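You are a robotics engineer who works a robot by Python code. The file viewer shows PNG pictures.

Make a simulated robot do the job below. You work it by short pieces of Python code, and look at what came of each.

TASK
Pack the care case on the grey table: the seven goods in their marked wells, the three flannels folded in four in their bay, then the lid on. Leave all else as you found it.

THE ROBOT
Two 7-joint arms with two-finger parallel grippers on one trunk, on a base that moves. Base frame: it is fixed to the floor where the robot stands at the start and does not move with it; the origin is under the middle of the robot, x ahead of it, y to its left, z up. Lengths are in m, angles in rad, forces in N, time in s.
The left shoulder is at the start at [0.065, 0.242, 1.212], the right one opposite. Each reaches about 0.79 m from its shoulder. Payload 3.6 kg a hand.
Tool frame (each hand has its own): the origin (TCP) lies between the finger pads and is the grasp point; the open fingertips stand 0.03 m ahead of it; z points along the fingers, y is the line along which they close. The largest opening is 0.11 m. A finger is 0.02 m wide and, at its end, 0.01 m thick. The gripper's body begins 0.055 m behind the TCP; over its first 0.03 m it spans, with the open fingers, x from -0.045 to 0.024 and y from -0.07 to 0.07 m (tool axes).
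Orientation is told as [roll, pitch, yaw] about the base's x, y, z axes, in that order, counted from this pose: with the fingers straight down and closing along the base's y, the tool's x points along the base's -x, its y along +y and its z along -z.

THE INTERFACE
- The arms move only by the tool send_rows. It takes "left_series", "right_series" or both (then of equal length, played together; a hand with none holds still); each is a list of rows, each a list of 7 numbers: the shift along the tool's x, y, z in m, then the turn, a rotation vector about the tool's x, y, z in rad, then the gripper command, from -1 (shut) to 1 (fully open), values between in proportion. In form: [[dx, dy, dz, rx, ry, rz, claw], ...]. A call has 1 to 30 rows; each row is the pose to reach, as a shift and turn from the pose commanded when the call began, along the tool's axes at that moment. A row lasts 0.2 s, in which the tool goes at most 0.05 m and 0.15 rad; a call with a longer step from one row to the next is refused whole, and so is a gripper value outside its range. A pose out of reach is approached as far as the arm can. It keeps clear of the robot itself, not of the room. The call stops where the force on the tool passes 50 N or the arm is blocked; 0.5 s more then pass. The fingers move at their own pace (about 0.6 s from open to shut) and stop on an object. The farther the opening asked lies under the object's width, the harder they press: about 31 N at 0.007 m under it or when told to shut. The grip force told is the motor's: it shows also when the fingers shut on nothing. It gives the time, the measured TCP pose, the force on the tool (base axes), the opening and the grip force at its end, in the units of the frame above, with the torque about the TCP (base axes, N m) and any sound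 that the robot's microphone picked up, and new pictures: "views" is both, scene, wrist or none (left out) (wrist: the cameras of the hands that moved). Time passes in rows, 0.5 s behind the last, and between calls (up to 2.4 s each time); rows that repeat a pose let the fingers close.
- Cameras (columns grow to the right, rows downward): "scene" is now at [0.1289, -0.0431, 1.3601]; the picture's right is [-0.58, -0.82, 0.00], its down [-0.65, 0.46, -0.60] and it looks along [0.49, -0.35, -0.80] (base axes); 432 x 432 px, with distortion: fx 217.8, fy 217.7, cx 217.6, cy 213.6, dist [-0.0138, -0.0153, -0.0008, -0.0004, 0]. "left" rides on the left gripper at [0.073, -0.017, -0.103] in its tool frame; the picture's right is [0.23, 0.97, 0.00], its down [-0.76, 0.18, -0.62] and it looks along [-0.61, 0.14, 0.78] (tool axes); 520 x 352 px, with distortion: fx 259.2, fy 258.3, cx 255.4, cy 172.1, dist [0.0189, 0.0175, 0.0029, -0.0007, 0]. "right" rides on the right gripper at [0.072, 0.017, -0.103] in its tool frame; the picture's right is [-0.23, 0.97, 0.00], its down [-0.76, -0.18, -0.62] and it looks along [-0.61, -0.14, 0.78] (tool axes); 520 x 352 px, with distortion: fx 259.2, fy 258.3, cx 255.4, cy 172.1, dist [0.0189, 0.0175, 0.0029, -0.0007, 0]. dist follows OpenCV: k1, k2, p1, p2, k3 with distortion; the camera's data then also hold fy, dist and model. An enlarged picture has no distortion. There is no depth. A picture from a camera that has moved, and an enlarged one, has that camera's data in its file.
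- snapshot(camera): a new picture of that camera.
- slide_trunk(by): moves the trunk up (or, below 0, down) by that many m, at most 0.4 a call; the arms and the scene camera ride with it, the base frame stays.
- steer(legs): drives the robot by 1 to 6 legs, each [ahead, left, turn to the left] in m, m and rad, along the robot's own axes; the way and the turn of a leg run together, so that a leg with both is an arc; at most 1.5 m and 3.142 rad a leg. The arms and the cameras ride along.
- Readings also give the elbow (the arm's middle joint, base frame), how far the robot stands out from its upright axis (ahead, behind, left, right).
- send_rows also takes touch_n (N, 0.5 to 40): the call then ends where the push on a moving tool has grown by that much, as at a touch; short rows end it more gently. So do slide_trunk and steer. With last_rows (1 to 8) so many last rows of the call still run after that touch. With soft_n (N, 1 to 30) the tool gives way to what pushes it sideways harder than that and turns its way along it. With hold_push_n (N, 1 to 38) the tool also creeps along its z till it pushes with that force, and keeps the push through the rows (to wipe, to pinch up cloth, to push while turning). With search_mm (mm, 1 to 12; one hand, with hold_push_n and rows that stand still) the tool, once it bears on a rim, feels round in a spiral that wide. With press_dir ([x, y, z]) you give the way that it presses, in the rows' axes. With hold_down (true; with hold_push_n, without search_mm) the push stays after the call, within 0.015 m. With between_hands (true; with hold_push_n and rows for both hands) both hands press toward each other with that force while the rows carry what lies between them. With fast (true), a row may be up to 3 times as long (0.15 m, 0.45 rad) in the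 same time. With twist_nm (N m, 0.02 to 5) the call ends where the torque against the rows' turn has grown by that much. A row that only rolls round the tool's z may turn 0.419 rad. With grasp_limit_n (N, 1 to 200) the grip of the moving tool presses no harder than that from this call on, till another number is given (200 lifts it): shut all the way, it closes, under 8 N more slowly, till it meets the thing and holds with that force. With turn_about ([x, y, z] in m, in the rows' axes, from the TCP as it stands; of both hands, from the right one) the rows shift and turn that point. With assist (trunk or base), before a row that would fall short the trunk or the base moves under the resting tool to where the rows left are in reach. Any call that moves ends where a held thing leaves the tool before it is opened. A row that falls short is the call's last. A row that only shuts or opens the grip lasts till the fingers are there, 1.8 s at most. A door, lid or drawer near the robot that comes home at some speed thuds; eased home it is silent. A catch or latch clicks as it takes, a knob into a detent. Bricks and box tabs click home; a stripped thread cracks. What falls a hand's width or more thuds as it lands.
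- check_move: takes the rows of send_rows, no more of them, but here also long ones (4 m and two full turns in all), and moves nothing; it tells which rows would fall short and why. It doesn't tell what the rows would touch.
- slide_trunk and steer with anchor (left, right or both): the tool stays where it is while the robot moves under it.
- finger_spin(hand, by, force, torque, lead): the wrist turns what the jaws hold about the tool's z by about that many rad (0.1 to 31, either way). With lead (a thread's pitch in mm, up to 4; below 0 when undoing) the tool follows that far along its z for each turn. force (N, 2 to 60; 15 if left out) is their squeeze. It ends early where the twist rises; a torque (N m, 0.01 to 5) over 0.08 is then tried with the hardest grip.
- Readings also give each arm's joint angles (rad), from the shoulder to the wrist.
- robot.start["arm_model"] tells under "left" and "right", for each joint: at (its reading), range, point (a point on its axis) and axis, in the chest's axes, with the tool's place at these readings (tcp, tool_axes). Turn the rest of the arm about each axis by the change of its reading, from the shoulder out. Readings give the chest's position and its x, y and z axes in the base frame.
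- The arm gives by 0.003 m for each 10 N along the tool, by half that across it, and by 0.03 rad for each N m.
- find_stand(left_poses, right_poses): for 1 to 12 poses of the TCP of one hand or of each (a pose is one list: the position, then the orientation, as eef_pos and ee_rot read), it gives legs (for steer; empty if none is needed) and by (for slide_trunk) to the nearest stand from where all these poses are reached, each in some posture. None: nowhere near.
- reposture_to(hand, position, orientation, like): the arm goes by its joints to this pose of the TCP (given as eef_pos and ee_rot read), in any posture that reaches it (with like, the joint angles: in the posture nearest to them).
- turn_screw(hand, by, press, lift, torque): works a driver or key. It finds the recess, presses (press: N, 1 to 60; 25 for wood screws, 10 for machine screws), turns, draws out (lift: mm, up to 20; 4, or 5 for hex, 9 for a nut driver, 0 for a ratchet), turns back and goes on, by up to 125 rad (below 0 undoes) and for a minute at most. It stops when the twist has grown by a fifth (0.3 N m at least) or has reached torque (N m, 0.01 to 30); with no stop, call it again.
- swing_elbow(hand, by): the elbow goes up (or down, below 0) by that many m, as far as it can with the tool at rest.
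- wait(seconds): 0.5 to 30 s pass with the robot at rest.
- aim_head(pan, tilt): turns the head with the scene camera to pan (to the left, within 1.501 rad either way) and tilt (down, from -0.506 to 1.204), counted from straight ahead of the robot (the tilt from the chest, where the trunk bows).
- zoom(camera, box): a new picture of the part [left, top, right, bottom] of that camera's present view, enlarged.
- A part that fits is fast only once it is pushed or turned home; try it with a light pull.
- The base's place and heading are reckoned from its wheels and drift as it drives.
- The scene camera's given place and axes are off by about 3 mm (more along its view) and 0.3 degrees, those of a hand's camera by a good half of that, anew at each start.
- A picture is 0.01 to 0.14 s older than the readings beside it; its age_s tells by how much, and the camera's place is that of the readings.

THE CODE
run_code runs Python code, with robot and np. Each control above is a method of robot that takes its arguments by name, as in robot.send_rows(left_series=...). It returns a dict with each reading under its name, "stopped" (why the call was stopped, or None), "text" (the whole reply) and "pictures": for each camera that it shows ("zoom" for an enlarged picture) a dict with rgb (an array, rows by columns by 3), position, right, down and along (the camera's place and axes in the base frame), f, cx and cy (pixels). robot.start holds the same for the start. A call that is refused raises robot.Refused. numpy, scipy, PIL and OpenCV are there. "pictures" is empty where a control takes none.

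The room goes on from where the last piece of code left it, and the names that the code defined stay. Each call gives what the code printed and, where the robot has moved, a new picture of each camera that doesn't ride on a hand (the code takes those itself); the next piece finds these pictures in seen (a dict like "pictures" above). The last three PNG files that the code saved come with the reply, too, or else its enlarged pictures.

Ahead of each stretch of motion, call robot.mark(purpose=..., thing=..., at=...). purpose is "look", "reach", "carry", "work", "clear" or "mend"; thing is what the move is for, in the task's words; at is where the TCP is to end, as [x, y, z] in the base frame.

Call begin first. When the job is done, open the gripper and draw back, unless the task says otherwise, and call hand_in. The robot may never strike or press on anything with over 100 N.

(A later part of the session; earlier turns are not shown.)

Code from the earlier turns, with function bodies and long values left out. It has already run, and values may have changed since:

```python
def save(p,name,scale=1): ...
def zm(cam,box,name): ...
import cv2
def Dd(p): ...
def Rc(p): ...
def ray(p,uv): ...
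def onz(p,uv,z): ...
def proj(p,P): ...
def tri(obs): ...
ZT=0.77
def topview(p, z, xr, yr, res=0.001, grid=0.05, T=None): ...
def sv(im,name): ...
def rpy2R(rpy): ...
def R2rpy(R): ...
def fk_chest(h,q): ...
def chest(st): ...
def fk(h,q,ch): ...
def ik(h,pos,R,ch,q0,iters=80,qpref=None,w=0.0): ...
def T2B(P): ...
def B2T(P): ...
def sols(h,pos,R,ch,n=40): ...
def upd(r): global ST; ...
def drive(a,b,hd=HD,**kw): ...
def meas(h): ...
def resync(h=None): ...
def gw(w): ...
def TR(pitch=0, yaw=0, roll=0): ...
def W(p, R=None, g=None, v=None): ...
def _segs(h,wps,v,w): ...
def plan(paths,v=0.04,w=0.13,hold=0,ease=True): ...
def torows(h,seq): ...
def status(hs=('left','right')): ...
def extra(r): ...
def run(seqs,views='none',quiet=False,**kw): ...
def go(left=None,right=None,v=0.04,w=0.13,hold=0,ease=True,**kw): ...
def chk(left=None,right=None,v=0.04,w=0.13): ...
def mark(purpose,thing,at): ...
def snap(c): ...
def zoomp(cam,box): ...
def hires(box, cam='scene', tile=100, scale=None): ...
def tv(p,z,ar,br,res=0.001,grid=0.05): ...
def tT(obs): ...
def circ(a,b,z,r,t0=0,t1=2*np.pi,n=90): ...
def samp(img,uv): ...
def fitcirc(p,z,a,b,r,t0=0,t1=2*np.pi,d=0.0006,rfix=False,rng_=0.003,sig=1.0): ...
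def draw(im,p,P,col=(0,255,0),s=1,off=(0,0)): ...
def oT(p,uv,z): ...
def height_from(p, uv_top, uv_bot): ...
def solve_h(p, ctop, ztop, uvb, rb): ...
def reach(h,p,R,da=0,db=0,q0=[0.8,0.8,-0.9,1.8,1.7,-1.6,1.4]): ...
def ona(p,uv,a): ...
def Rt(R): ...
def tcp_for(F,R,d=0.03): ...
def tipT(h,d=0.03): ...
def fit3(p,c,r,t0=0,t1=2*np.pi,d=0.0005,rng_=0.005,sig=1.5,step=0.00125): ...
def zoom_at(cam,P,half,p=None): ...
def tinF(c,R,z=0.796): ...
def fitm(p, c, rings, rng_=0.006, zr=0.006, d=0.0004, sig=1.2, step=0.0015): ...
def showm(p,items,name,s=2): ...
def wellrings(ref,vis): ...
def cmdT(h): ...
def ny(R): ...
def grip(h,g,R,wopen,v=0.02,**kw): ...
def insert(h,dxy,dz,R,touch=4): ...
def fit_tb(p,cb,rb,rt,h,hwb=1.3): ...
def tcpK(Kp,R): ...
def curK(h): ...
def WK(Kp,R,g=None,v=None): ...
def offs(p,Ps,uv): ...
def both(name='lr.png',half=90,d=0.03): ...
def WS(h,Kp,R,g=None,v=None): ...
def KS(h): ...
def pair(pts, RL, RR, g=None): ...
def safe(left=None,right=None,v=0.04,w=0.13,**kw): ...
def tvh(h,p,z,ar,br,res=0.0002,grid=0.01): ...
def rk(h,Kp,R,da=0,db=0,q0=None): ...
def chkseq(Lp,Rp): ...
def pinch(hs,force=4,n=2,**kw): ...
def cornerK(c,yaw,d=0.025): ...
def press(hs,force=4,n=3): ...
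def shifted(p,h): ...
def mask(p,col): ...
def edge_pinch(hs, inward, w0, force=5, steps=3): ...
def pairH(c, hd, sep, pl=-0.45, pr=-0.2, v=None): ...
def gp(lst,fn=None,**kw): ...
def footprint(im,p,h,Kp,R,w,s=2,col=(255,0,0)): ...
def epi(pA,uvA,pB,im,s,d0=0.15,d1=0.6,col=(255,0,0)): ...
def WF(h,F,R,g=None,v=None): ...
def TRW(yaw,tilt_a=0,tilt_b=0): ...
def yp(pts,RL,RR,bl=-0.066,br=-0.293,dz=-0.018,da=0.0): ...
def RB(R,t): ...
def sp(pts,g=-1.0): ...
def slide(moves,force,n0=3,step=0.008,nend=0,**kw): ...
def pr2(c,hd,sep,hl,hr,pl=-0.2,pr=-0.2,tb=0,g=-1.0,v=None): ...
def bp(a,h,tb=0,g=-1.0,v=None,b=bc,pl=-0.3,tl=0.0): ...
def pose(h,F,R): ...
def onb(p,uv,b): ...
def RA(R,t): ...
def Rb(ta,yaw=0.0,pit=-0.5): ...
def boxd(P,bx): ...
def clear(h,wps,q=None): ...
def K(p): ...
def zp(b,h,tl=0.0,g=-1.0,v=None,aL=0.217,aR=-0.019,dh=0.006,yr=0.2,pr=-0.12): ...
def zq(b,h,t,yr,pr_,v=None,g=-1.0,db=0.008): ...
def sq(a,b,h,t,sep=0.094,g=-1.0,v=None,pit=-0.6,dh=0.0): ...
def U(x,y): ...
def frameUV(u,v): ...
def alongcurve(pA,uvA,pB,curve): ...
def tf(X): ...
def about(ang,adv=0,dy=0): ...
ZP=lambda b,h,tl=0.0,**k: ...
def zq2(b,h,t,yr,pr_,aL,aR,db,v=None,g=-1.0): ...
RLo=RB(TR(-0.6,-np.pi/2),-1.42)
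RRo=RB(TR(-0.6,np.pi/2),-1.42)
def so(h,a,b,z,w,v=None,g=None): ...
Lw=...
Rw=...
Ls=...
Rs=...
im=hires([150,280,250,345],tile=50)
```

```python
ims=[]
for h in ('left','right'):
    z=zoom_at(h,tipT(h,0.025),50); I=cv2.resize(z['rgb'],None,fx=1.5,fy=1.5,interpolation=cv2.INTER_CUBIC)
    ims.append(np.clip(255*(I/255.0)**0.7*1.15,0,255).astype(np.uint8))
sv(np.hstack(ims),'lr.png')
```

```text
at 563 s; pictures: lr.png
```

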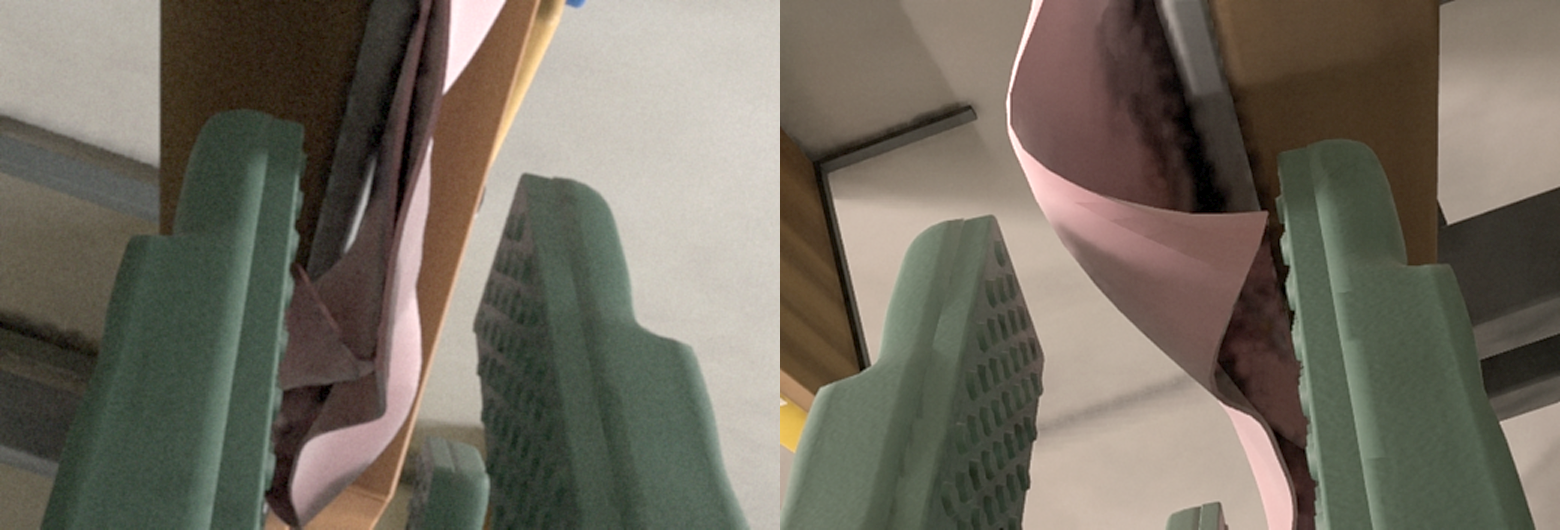

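```python
def so2(h,a,b,z,w,t,v=None,g=None):
    R=RB(TR(-0.6,-np.pi/2 if h=='left' else np.pi/2),t)
    return WF(h,[a+0.5*w*np.cos(t)+0.006,b,ZT+z-0.5*w*np.sin(t)],R,gw(w) if g is None else g,v)
Ls=[so2('left',-0.029,-0.146,-0.006,0.03,-1.62,0.01),so2('left',-0.033,-0.145,-0.004,0.03,-1.88,0.01)]
Rs=[so2('right',-0.028,-0.245,-0.006,0.034,-1.6,0.01),so2('right',-0.032,-0.245,-0.002,0.034,-1.88,0.01)]
mark('mend','pink flannel',[-0.03,-0.145,ZT+0.01])
r=safe(left=Ls,right=Rs,w=0.1)
def grips(name='lr.png',half=60,d=0.025):
    ims=[]
    for h in ('left','right'):
        z=zoom_at(h,tipT(h,d),half); I=cv2.resize(z['rgb'],None,fx=1.5,fy=1.5,interpolation=cv2.INTER_CUBIC)
        ims.append(np.clip(255*(I/255.0)**0.7*1.15,0,255).astype(np.uint8))
    sv(np.hstack(ims),name)
grips()
im=hires([150,280,250,345],tile=50); sv(im['rgb'],'h.png')
```

```text
CHECK 6 rows: every row is in reach
L T [-0.0619 -0.1438  0.7836] rpy [ 1.827  0.171 -2.144] F [ 0.2 -0.5  0.4] w 0.0304 gf 0.1 q [-0.49  0.01 -0.12  1.51 -0.92  1.2  -1.66] elb [-0.42 -0.    0.94]
R T [-0.0573 -0.2632  0.7897] rpy [-1.826  0.175  2.152] F [-0.9  1.1  4.2] w 0.0326 gf 0.1 q [ 0.52  0.4  -1.99  1.47 -1.25 -1.69  1.03] elb [-0.16 -0.59  0.93]
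  >> left joints allow a turn about the tool's z of: [1.222, -6.283]
  >> right joints allow a turn about the tool's z of: [1.92, -4.363]
at 565 s; pictures: scene, lr.png, h.png
```

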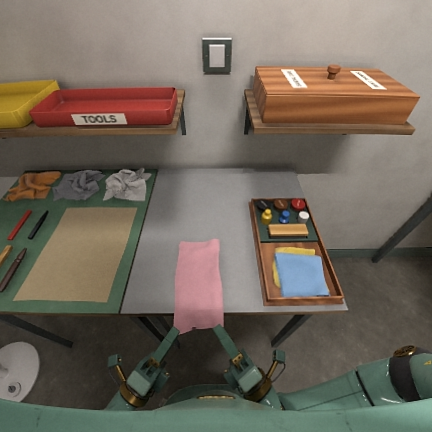

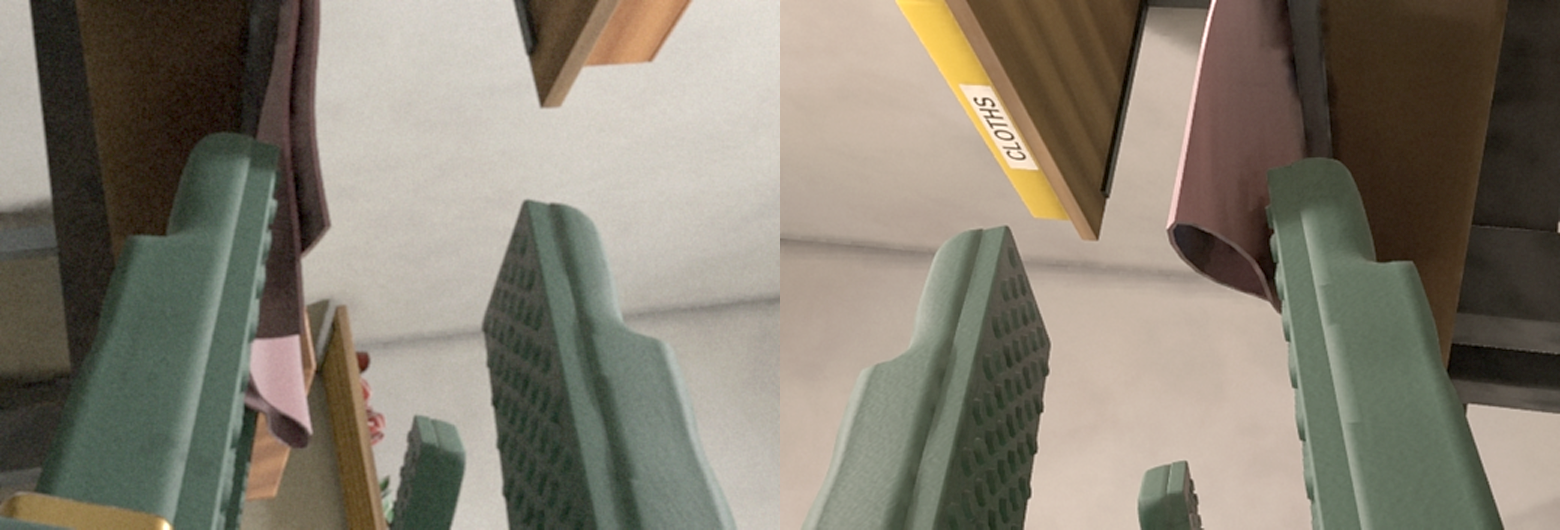

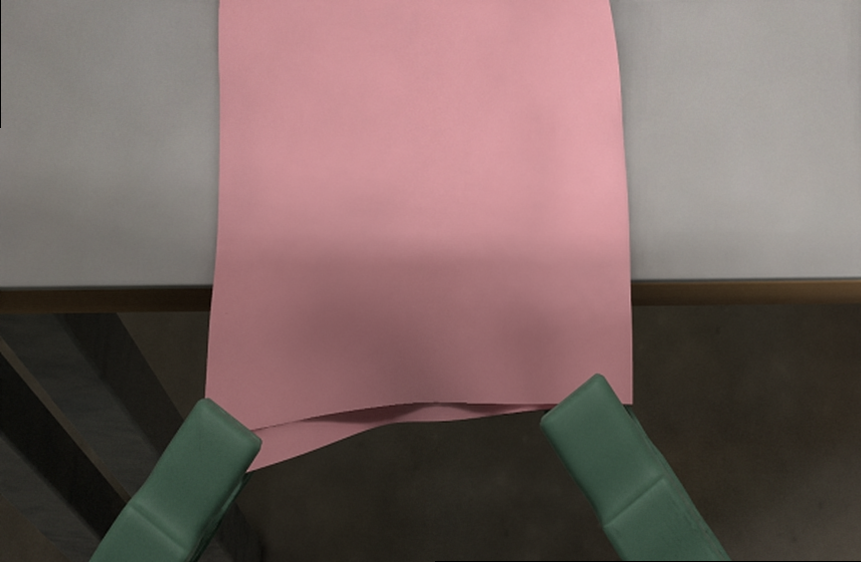

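```python
Ls=[so2('left',-0.02,-0.147,-0.002,0.028,-1.88,0.007)]
Rs=[so2('right',-0.016,-0.249,0.0,0.032,-1.88,0.007)]
mark('reach','pink flannel',[-0.02,-0.147,ZT+0.01])
r=safe(left=Ls,right=Rs,w=0.1)
grips()
im=hires([150,280,250,345],tile=50); sv(im['rgb'],'h.png')
```

```text
CHECK 4 rows: every row is in reach
L T [-0.0479 -0.1467  0.7848] rpy [ 1.827  0.171 -2.145] F [ 0.5 -0.2  0.5] w 0.0275 gf 0.1 q [-0.46  0.01 -0.13  1.51 -0.92  1.17 -1.64] elb [-0.41 -0.    0.93]
R T [-0.0405 -0.2669  0.7908] rpy [-1.826  0.173  2.153] F [-0.9  1.2  4. ] w 0.0326 gf 0.1 q [ 0.54  0.42 -1.97  1.47 -1.24 -1.66  1.04] elb [-0.15 -0.59  0.93]
  >> left joints allow a turn about the tool's z of: [1.047, -6.283]
  >> right joints allow a turn about the tool's z of: [1.92, -4.363]
at 566 s; pictures: scene, lr.png, h.png
```

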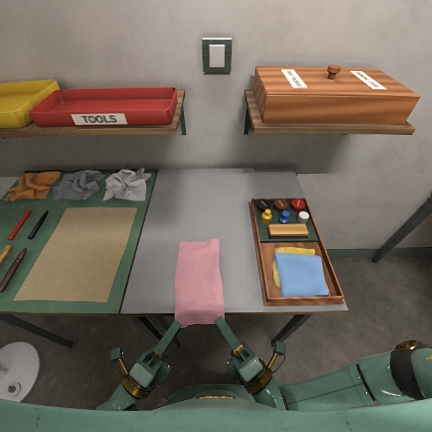

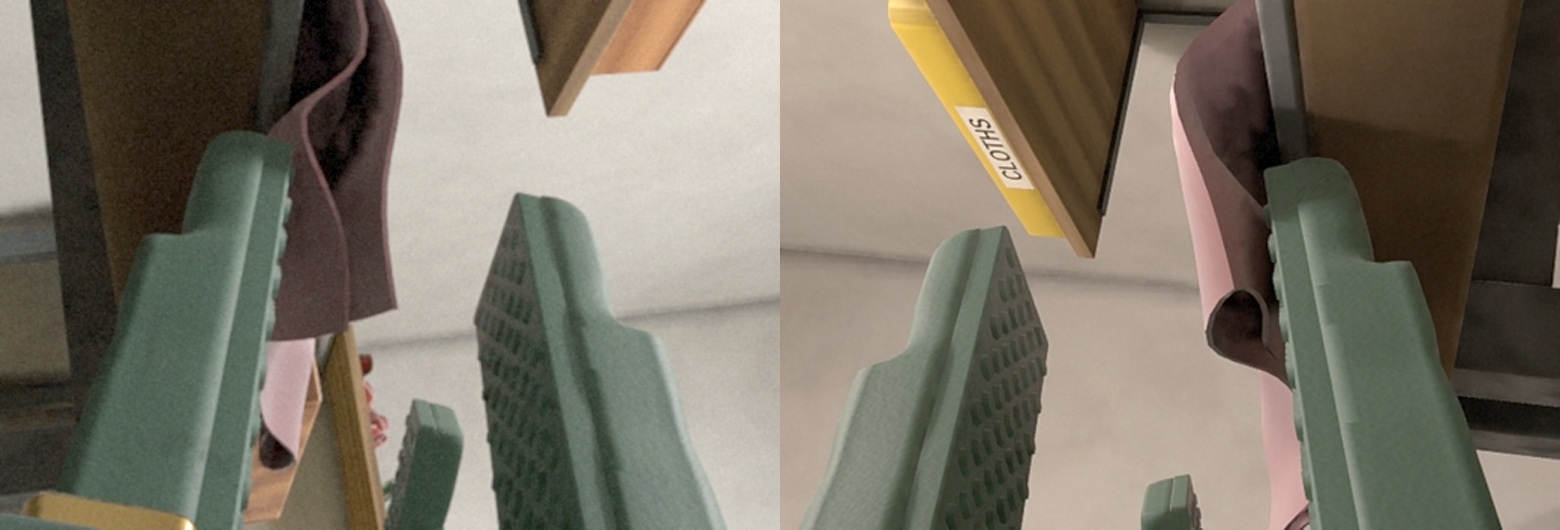

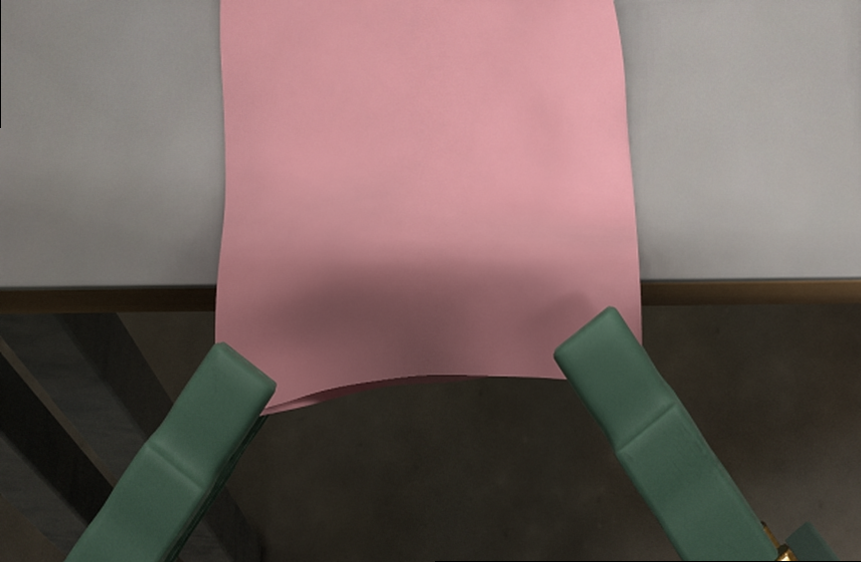

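```python
Ls=[so2('left',-0.021,-0.147,0.001,0.002,-1.88,g=-1.0)]
Rs=[so2('right',-0.017,-0.249,0.002,0.002,-1.88,g=-1.0)]
mark('reach','pink flannel',[-0.02,-0.147,ZT+0.003])
r=safe(left=Ls,right=Rs,v=0.008,hold=1)
grips()
im=hires([150,280,250,345],tile=50); sv(im['rgb'],'h.png')
```

```text
CHECK 3 rows: every row is in reach
L T [-0.0448 -0.1468  0.775 ] rpy [ 1.827  0.171 -2.145] F [ 0.8 -0.1  0.7] w 0.0022 gf 24.7 q [-0.43  0.01 -0.12  1.45 -0.92  1.2  -1.66] elb [-0.4  -0.    0.93]
R T [-0.0374 -0.2669  0.7787] rpy [-1.826  0.173  2.153] F [-1.   1.   4.3] w 0.0022 gf 21.8 q [ 0.53  0.39 -1.96  1.4  -1.25 -1.67  1.09] elb [-0.16 -0.58  0.93]
  >> left joints allow a turn about the tool's z of: [1.047, -6.283]
  >> right joints allow a turn about the tool's z of: [1.92, -4.363]
at 567 s; pictures: scene, lr.png, h.png
```

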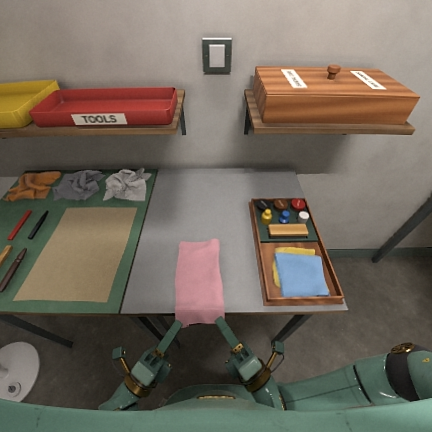

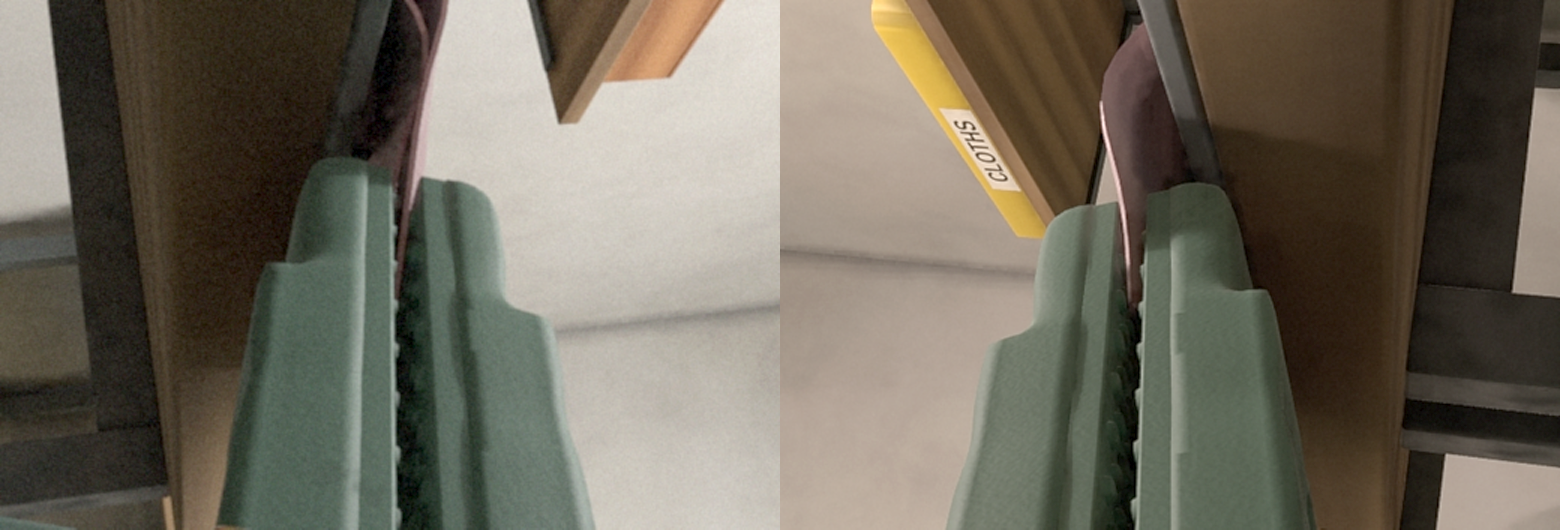

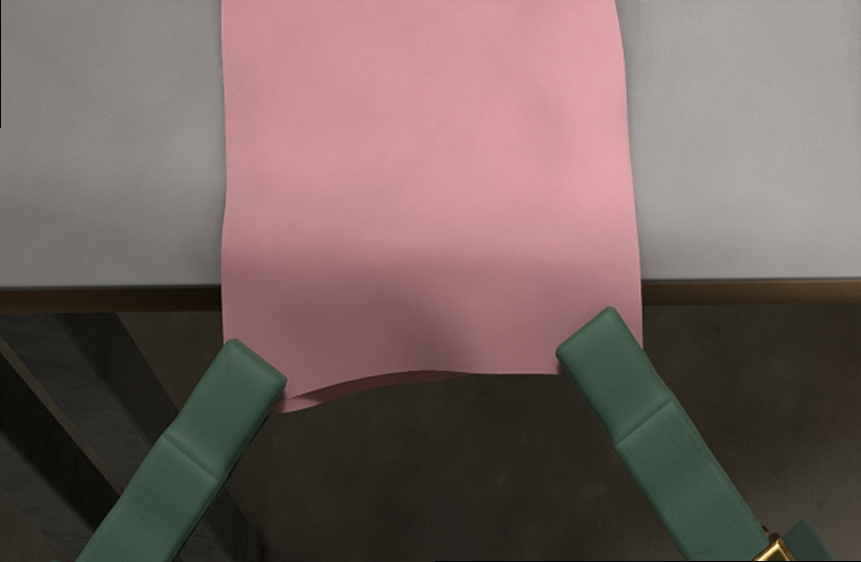

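```python
SQ=lambda a,b,h,t,**k: sq(a,b,h,t,**{**dict(sep=0.097),**k})
bb=-0.472
lst=[SQ(-0.012,-0.198,0.03,-1.55,sep=0.102),SQ(0.055,-0.205,0.10,-0.95),SQ(0.115,-0.225,0.19,-0.45),SQ(0.11,-0.275,0.295,-0.05),SQ(0.03,-0.40,0.305,0),SQ(-0.03,bb,0.275,0)]
mark('carry','pink flannel',[-0.03,bb,ZT+0.275])
r=gp(lst,v=0.035)
```

```text
CHECK 23 rows: every row is in reach
L T [-0.0365 -0.4232  1.0804] rpy [ 0.002 -0.597 -1.568] F [-0.1 -0.2  0. ] w 0.0022 gf 25.1 q [ 1.41 -0.08 -1.27  1.96  1.7  -1.7   0.89] elb [ 0.04 -0.06  1.13]
R T [-0.032  -0.5384  1.0824] rpy [-0.001 -0.602  1.57 ] F [-0.4  1.1  1.9] w 0.0022 gf 21.7 q [ 1.82  1.7  -1.57  2.37  2.58 -1.54 -0.49] elb [-0.28 -0.8   1.21]
  >> left joints allow a turn about the tool's z of: [3.84, -2.094]
  >> right joints allow a turn about the tool's z of: [3.491, -2.443]
at 572 s; pictures: scene
```

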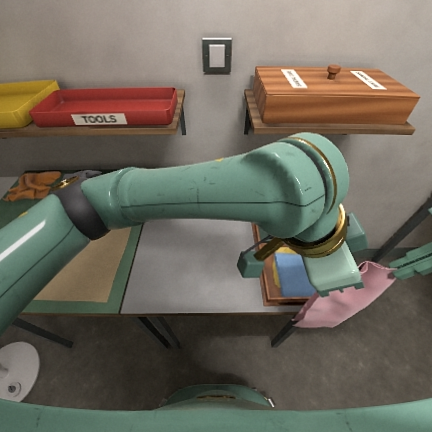

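```python
im=hires([255,225,400,350],tile=70); sv(im['rgb'],'h.png')
pl=snap('left'); pr_=snap('right')
sv(np.hstack([cv2.resize(pl['rgb'],None,fx=1.5,fy=1.5),cv2.resize(pr_['rgb'],None,fx=1.5,fy=1.5)]),'lr.png'); status()
```

```text
L T [-0.0365 -0.4232  1.0804] rpy [ 0.002 -0.597 -1.568] F [-0.1 -0.2  0. ] w 0.0022 gf 25.1 q [ 1.41 -0.08 -1.27  1.96  1.7  -1.7   0.89] elb [ 0.04 -0.06  1.13]
R T [-0.032  -0.5384  1.0824] rpy [-0.001 -0.602  1.57 ] F [-0.4  1.1  1.9] w 0.0022 gf 21.7 q [ 1.82  1.7  -1.57  2.37  2.58 -1.54 -0.49] elb [-0.28 -0.8   1.21]
at 573 s; pictures: h.png, lr.png
```

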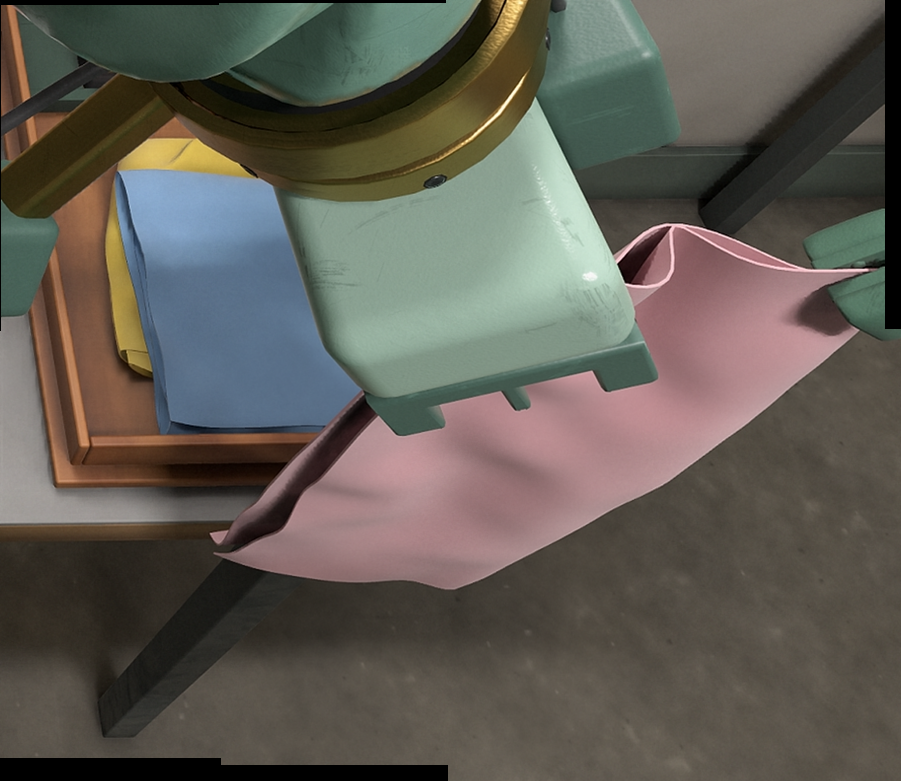

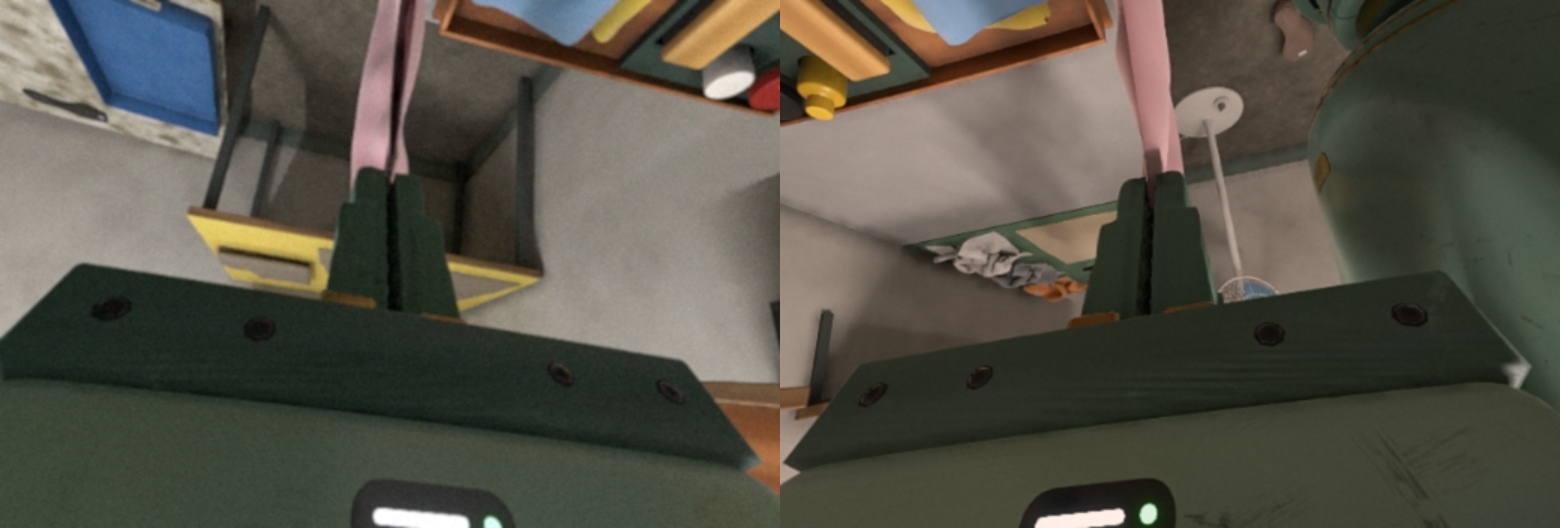

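```python
for uv in [(213,553),(210,535),(452,589)]: print(uv,oT(im,uv,0.805).round(3),oT(im,uv,0.815).round(3))
bb=-0.472
lst=[SQ(-0.015,bb,0.243,0),SQ(0.06,bb,0.225,0),SQ(0.14,bb,0.205,0),SQ(0.2,bb,0.17,0)]
mark('work','pink flannel',[0.2,bb,ZT+0.17])
r=gp(lst,v=0.03)
im=hires([230,190,370,330],tile=70); sv(im['rgb'],'h.png')
pl=snap('left'); pr_=snap('right')
sv(np.hstack([cv2.resize(pl['rgb'],None,fx=1.5,fy=1.5),cv2.resize(pr_['rgb'],None,fx=1.5,fy=1.5)]),'lr.png')
```

```text
(213, 553) [-0.023 -0.424  0.805] [-0.025 -0.421  0.815]
(210, 535) [-0.016 -0.425  0.805] [-0.019 -0.422  0.815]
(452, 589) [-0.037 -0.517  0.805] [-0.039 -0.512  0.815]
CHECK 10 rows: every row is in reach
L T [ 0.1939 -0.4228  0.9753] rpy [ 0.   -0.6  -1.57] F [-0.1 -0.6  0.1] w 0.0022 gf 24.5 q [ 1.27 -0.17 -1.1   1.01  1.66 -1.48 -0.15] elb [ 0.02 -0.08  1.1 ]
R T [ 0.1979 -0.5382  0.9776] rpy [ 0.    -0.606  1.572] F [-0.6  0.6  1.7] w 0.0022 gf 22.0 q [ 1.64  1.   -1.72  1.42  2.56 -1.38 -0.95] elb [-0.07 -0.73  1.19]
  >> left joints allow a turn about the tool's z of: [2.793, -3.142]
  >> right joints allow a turn about the tool's z of: [4.189, -2.269]
at 576 s; pictures: scene, h.png, lr.png
```

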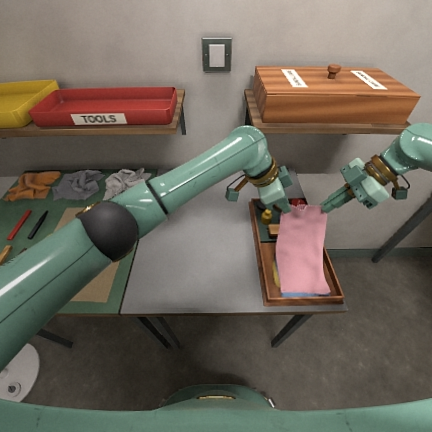

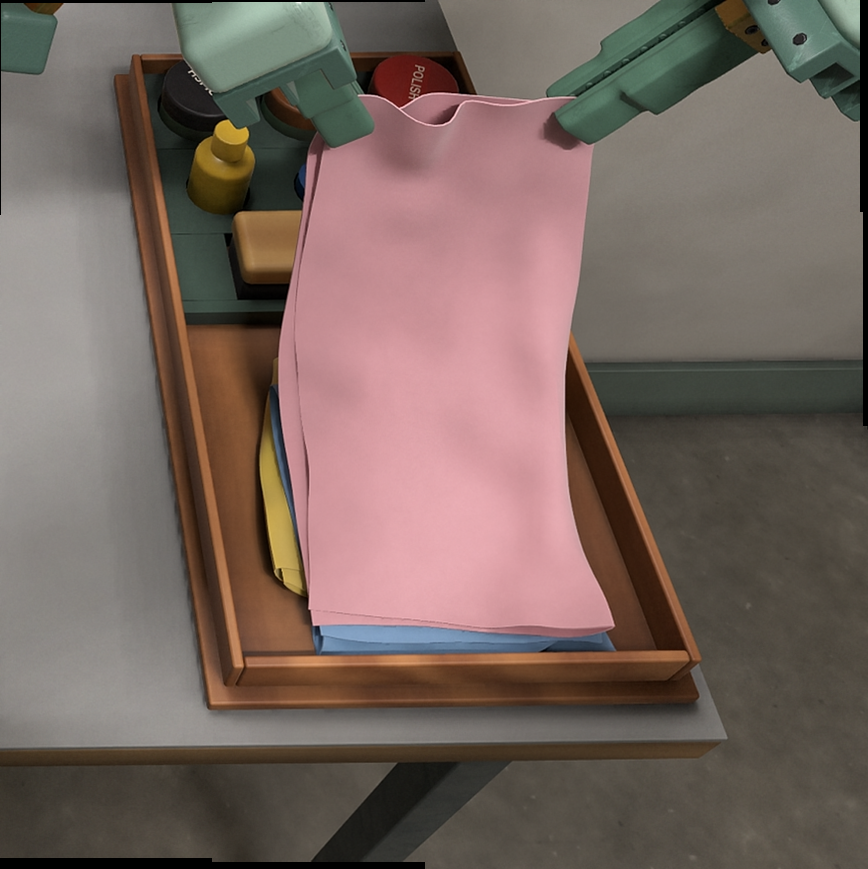

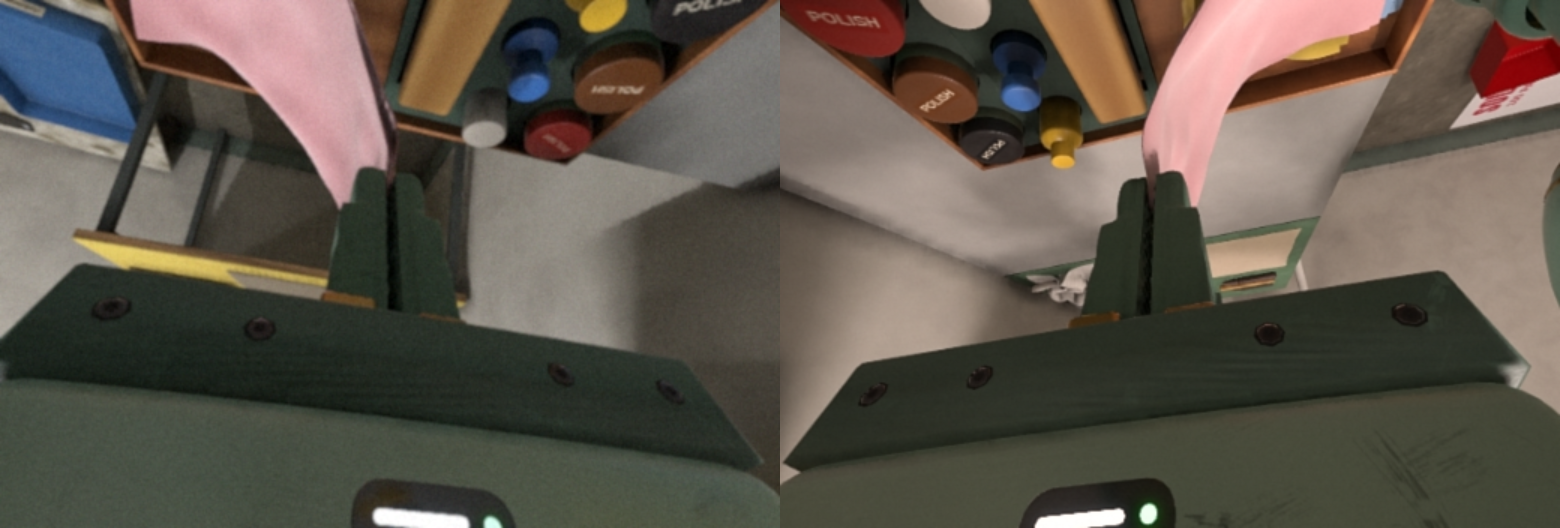

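```python
c1=oT(im,(312,622),ZT+0.028); c2=oT(im,(613,630),ZT+0.028); print(c1.round(4),c2.round(4))
bf=float(np.clip((c1[1]+c2[1])/2+0.002,-0.484,-0.472)); print(bf)
def SQ2(a,b,h,t,da=0,**k):
    x=SQ(a+da/2,b,h,t,**k); y=SQ(a-da/2,b,h,t,**k); return (x[0],y[1])
af=float(np.clip((c1[0]+c2[0])/2+0.019,0.056,0.07)); print(af)
lst=[SQ2(0.196,bb,0.132,0),SQ2(0.168,bb,0.108,-0.05),SQ2(0.13,(2*bb+bf)/3,0.092,-0.2,0.003),SQ2(0.095,(bb+2*bf)/3,0.069,-0.42,0.006),SQ2(af,bf,0.048,-0.6,0.008)]
mark('work','pink flannel',[af,bf,ZT+0.048])
r=gp(lst,v=0.025)
im=hires([230,190,370,330],tile=70); sv(im['rgb'],'h.png')
pl=snap('left'); pr_=snap('right')
sv(np.hstack([cv2.resize(pl['rgb'],None,fx=1.5,fy=1.5),cv2.resize(pr_['rgb'],None,fx=1.5,fy=1.5)]),'lr.png')
```

```text
[ 0.0426 -0.4158  0.798 ] [ 0.038  -0.5452  0.798 ]
-0.4784925188504237
0.059330811629330515
CHECK 10 rows: every row is in reach
L T [ 0.0434 -0.4297  0.8493] rpy [ 0.687 -0.483 -1.936] F [ 0.4 -0.4  0.2] w 0.0022 gf 25.2 q [ 0.8   0.   -1.49  1.66  0.47 -1.27  0.27] elb [-0.06 -0.03  0.97]
R T [ 0.0385 -0.5445  0.8515] rpy [-0.693 -0.487  1.94 ] F [0.1 0.7 2.9] w 0.0022 gf 21.7 q [ 1.12  1.46 -1.83  2.09  1.52 -0.12 -1.37] elb [-0.22 -0.79  1.17]
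  >> left joints allow a turn about the tool's z of: [4.538, -1.222]
  >> right joints allow a turn about the tool's z of: [4.363, -5.934]
at 579 s; pictures: scene, h.png, lr.png
```

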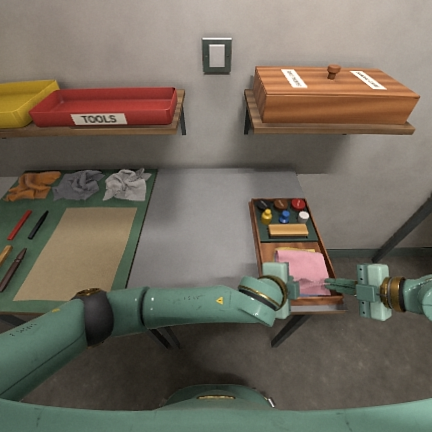

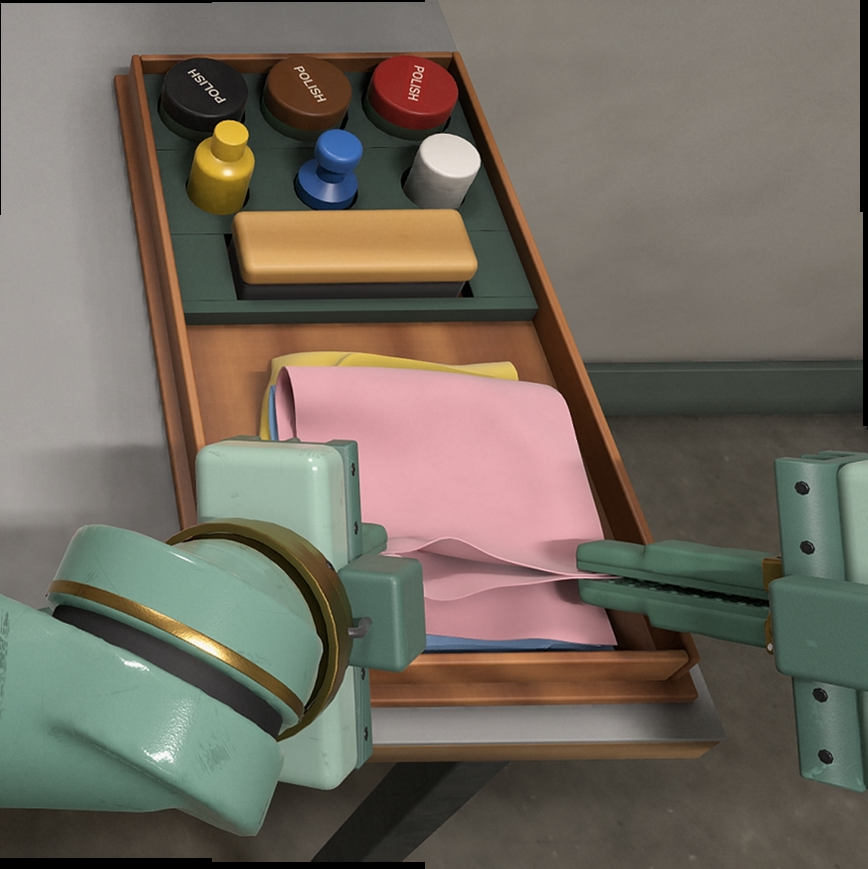

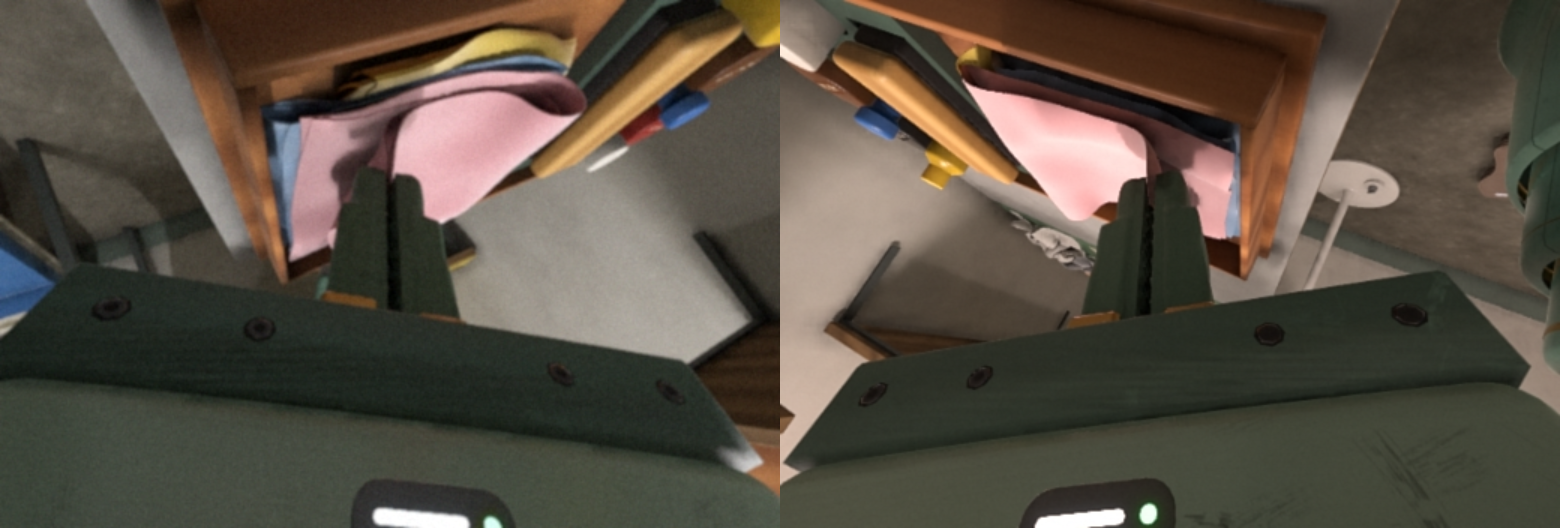

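```python
g=gw(0.024)
a=SQ2(af,bf,0.046,-0.66,0.008,g=g,sep=0.099)
mark('clear','pink flannel',[af,bf,ZT+0.046])
r=go(left=[a[0]],right=[a[1]],hold=1,quiet=True)
RL=RB(TR(-0.6,-np.pi/2),-0.66); RR=RB(TR(-0.6,np.pi/2),-0.66)
mark('clear','pink flannel',[0.04,-0.30,ZT+0.13])
r=safe(left=[WF('left',[af-0.014,bf+0.075,ZT+0.071],RL,g,0.02),WF('left',[0.04,-0.29,ZT+0.13],RB(TR(-0.6,-np.pi/2),-0.45),g)],
       right=[WF('right',[af-0.022,bf-0.075,ZT+0.071],RR,g,0.02),WF('right',[0.06,-0.60,ZT+0.14],RB(TR(-0.55,np.pi/2),-0.3),g)])
im=hires([230,215,350,320],tile=54); sv(im['rgb'],'h.png')
pl=snap('left'); pr_=snap('right')
sv(np.hstack([cv2.resize(pl['rgb'],None,fx=1.5,fy=1.5),cv2.resize(pr_['rgb'],None,fx=1.5,fy=1.5)]),'lr.png')
```

```text
>> left joints allow a turn about the tool's z of: [4.538, -1.222]
  >> right joints allow a turn about the tool's z of: [4.538, -4.538]
CHECK 7 rows: every row is in reach
L T [ 0.0225 -0.2892  0.9334] rpy [ 0.534 -0.536 -1.864] F [ 0.3 -0.5  0.1] w 0.024 gf 0.0 q [ 0.83  0.42 -1.29  2.26  0.92 -1.56  0.33] elb [-0.06  0.1   0.99]
R T [ 0.05   -0.6184  0.9478] rpy [-0.349 -0.527  1.752] F [-0.4  1.1  2.5] w 0.0243 gf 0.0 q [ 0.8   1.64 -1.08  2.03  2.24 -0.9  -1.33] elb [-0.25 -0.8   1.21]
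  >> left joints allow a turn about the tool's z of: [5.061, -2.793]
  >> right joints allow a turn about the tool's z of: [4.363, -1.571]
at 582 s; pictures: scene, h.png, lr.png
```

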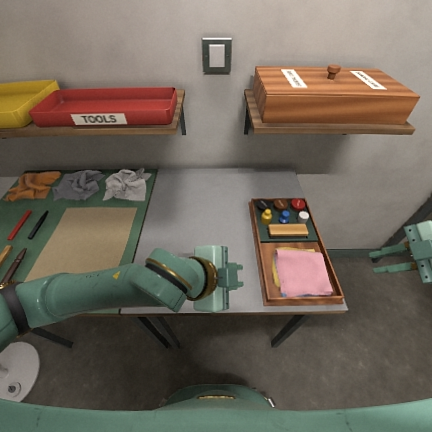

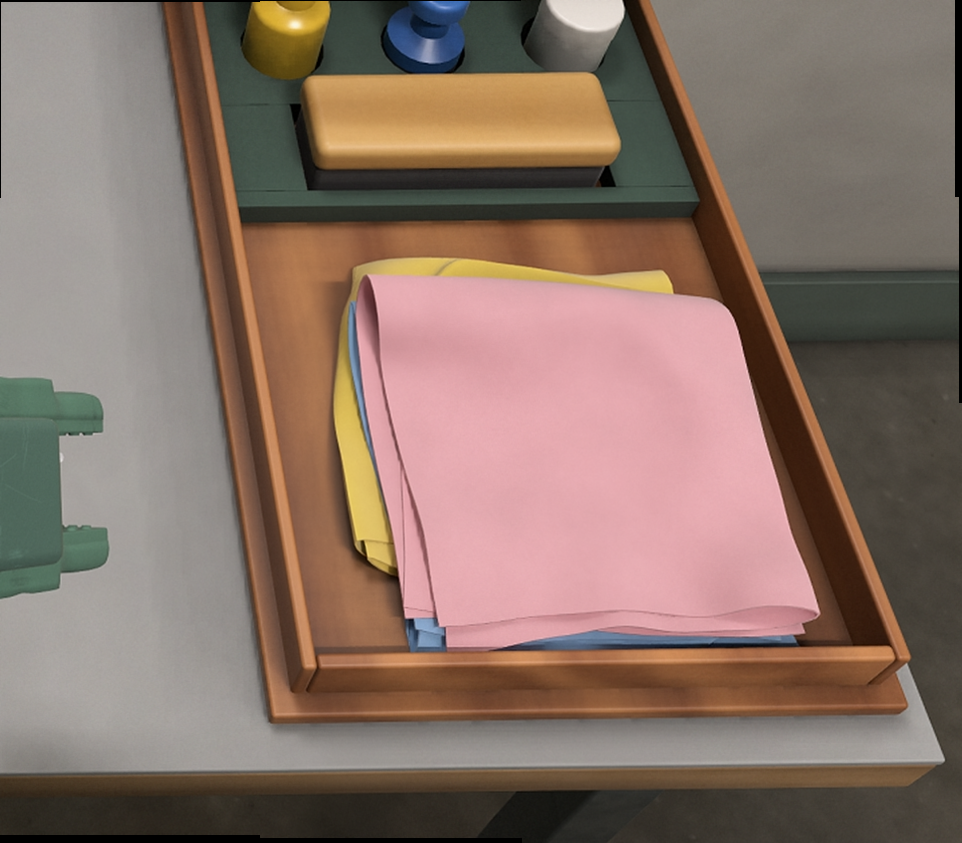

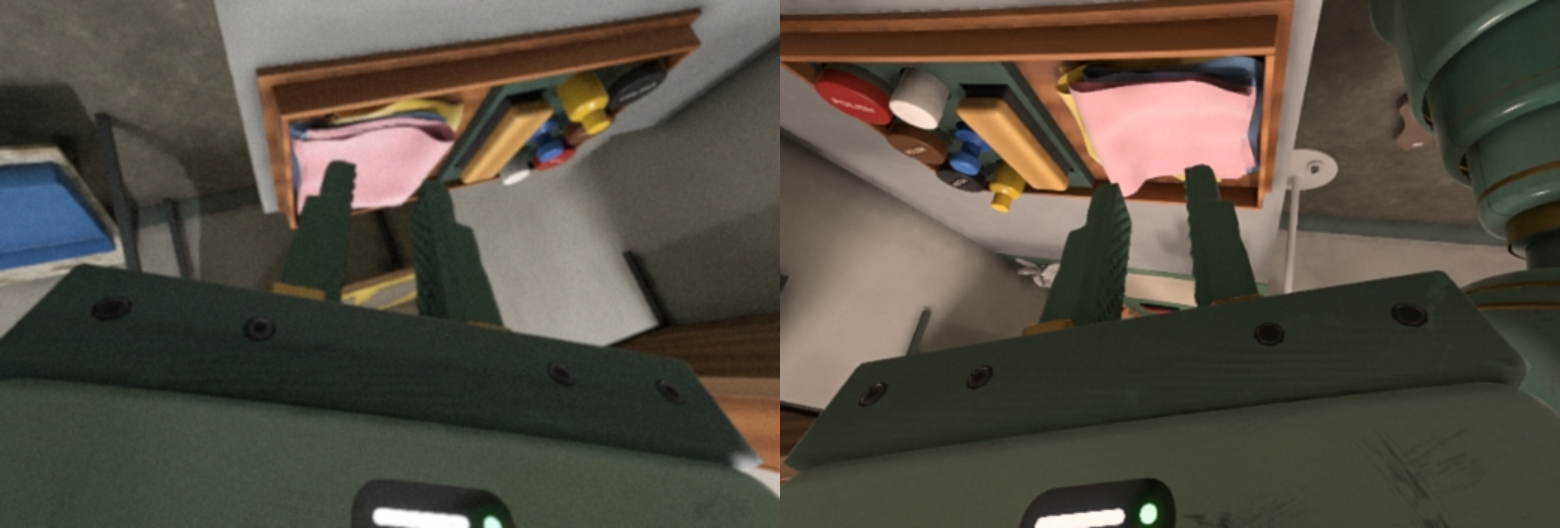

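```python
lid0=hires([245,55,425,140],tile=56); sv(lid0['rgb'],'lid.png'); print(lid0['rgb'].shape)
cs0=hires([240,190,352,315],tile=50); sv(cs0['rgb'],'case.png'); print(cs0['rgb'].shape)
```

```text
(693, 1386, 3)
(1081, 970, 3)
at 582 s; pictures: lid.png, case.png
```

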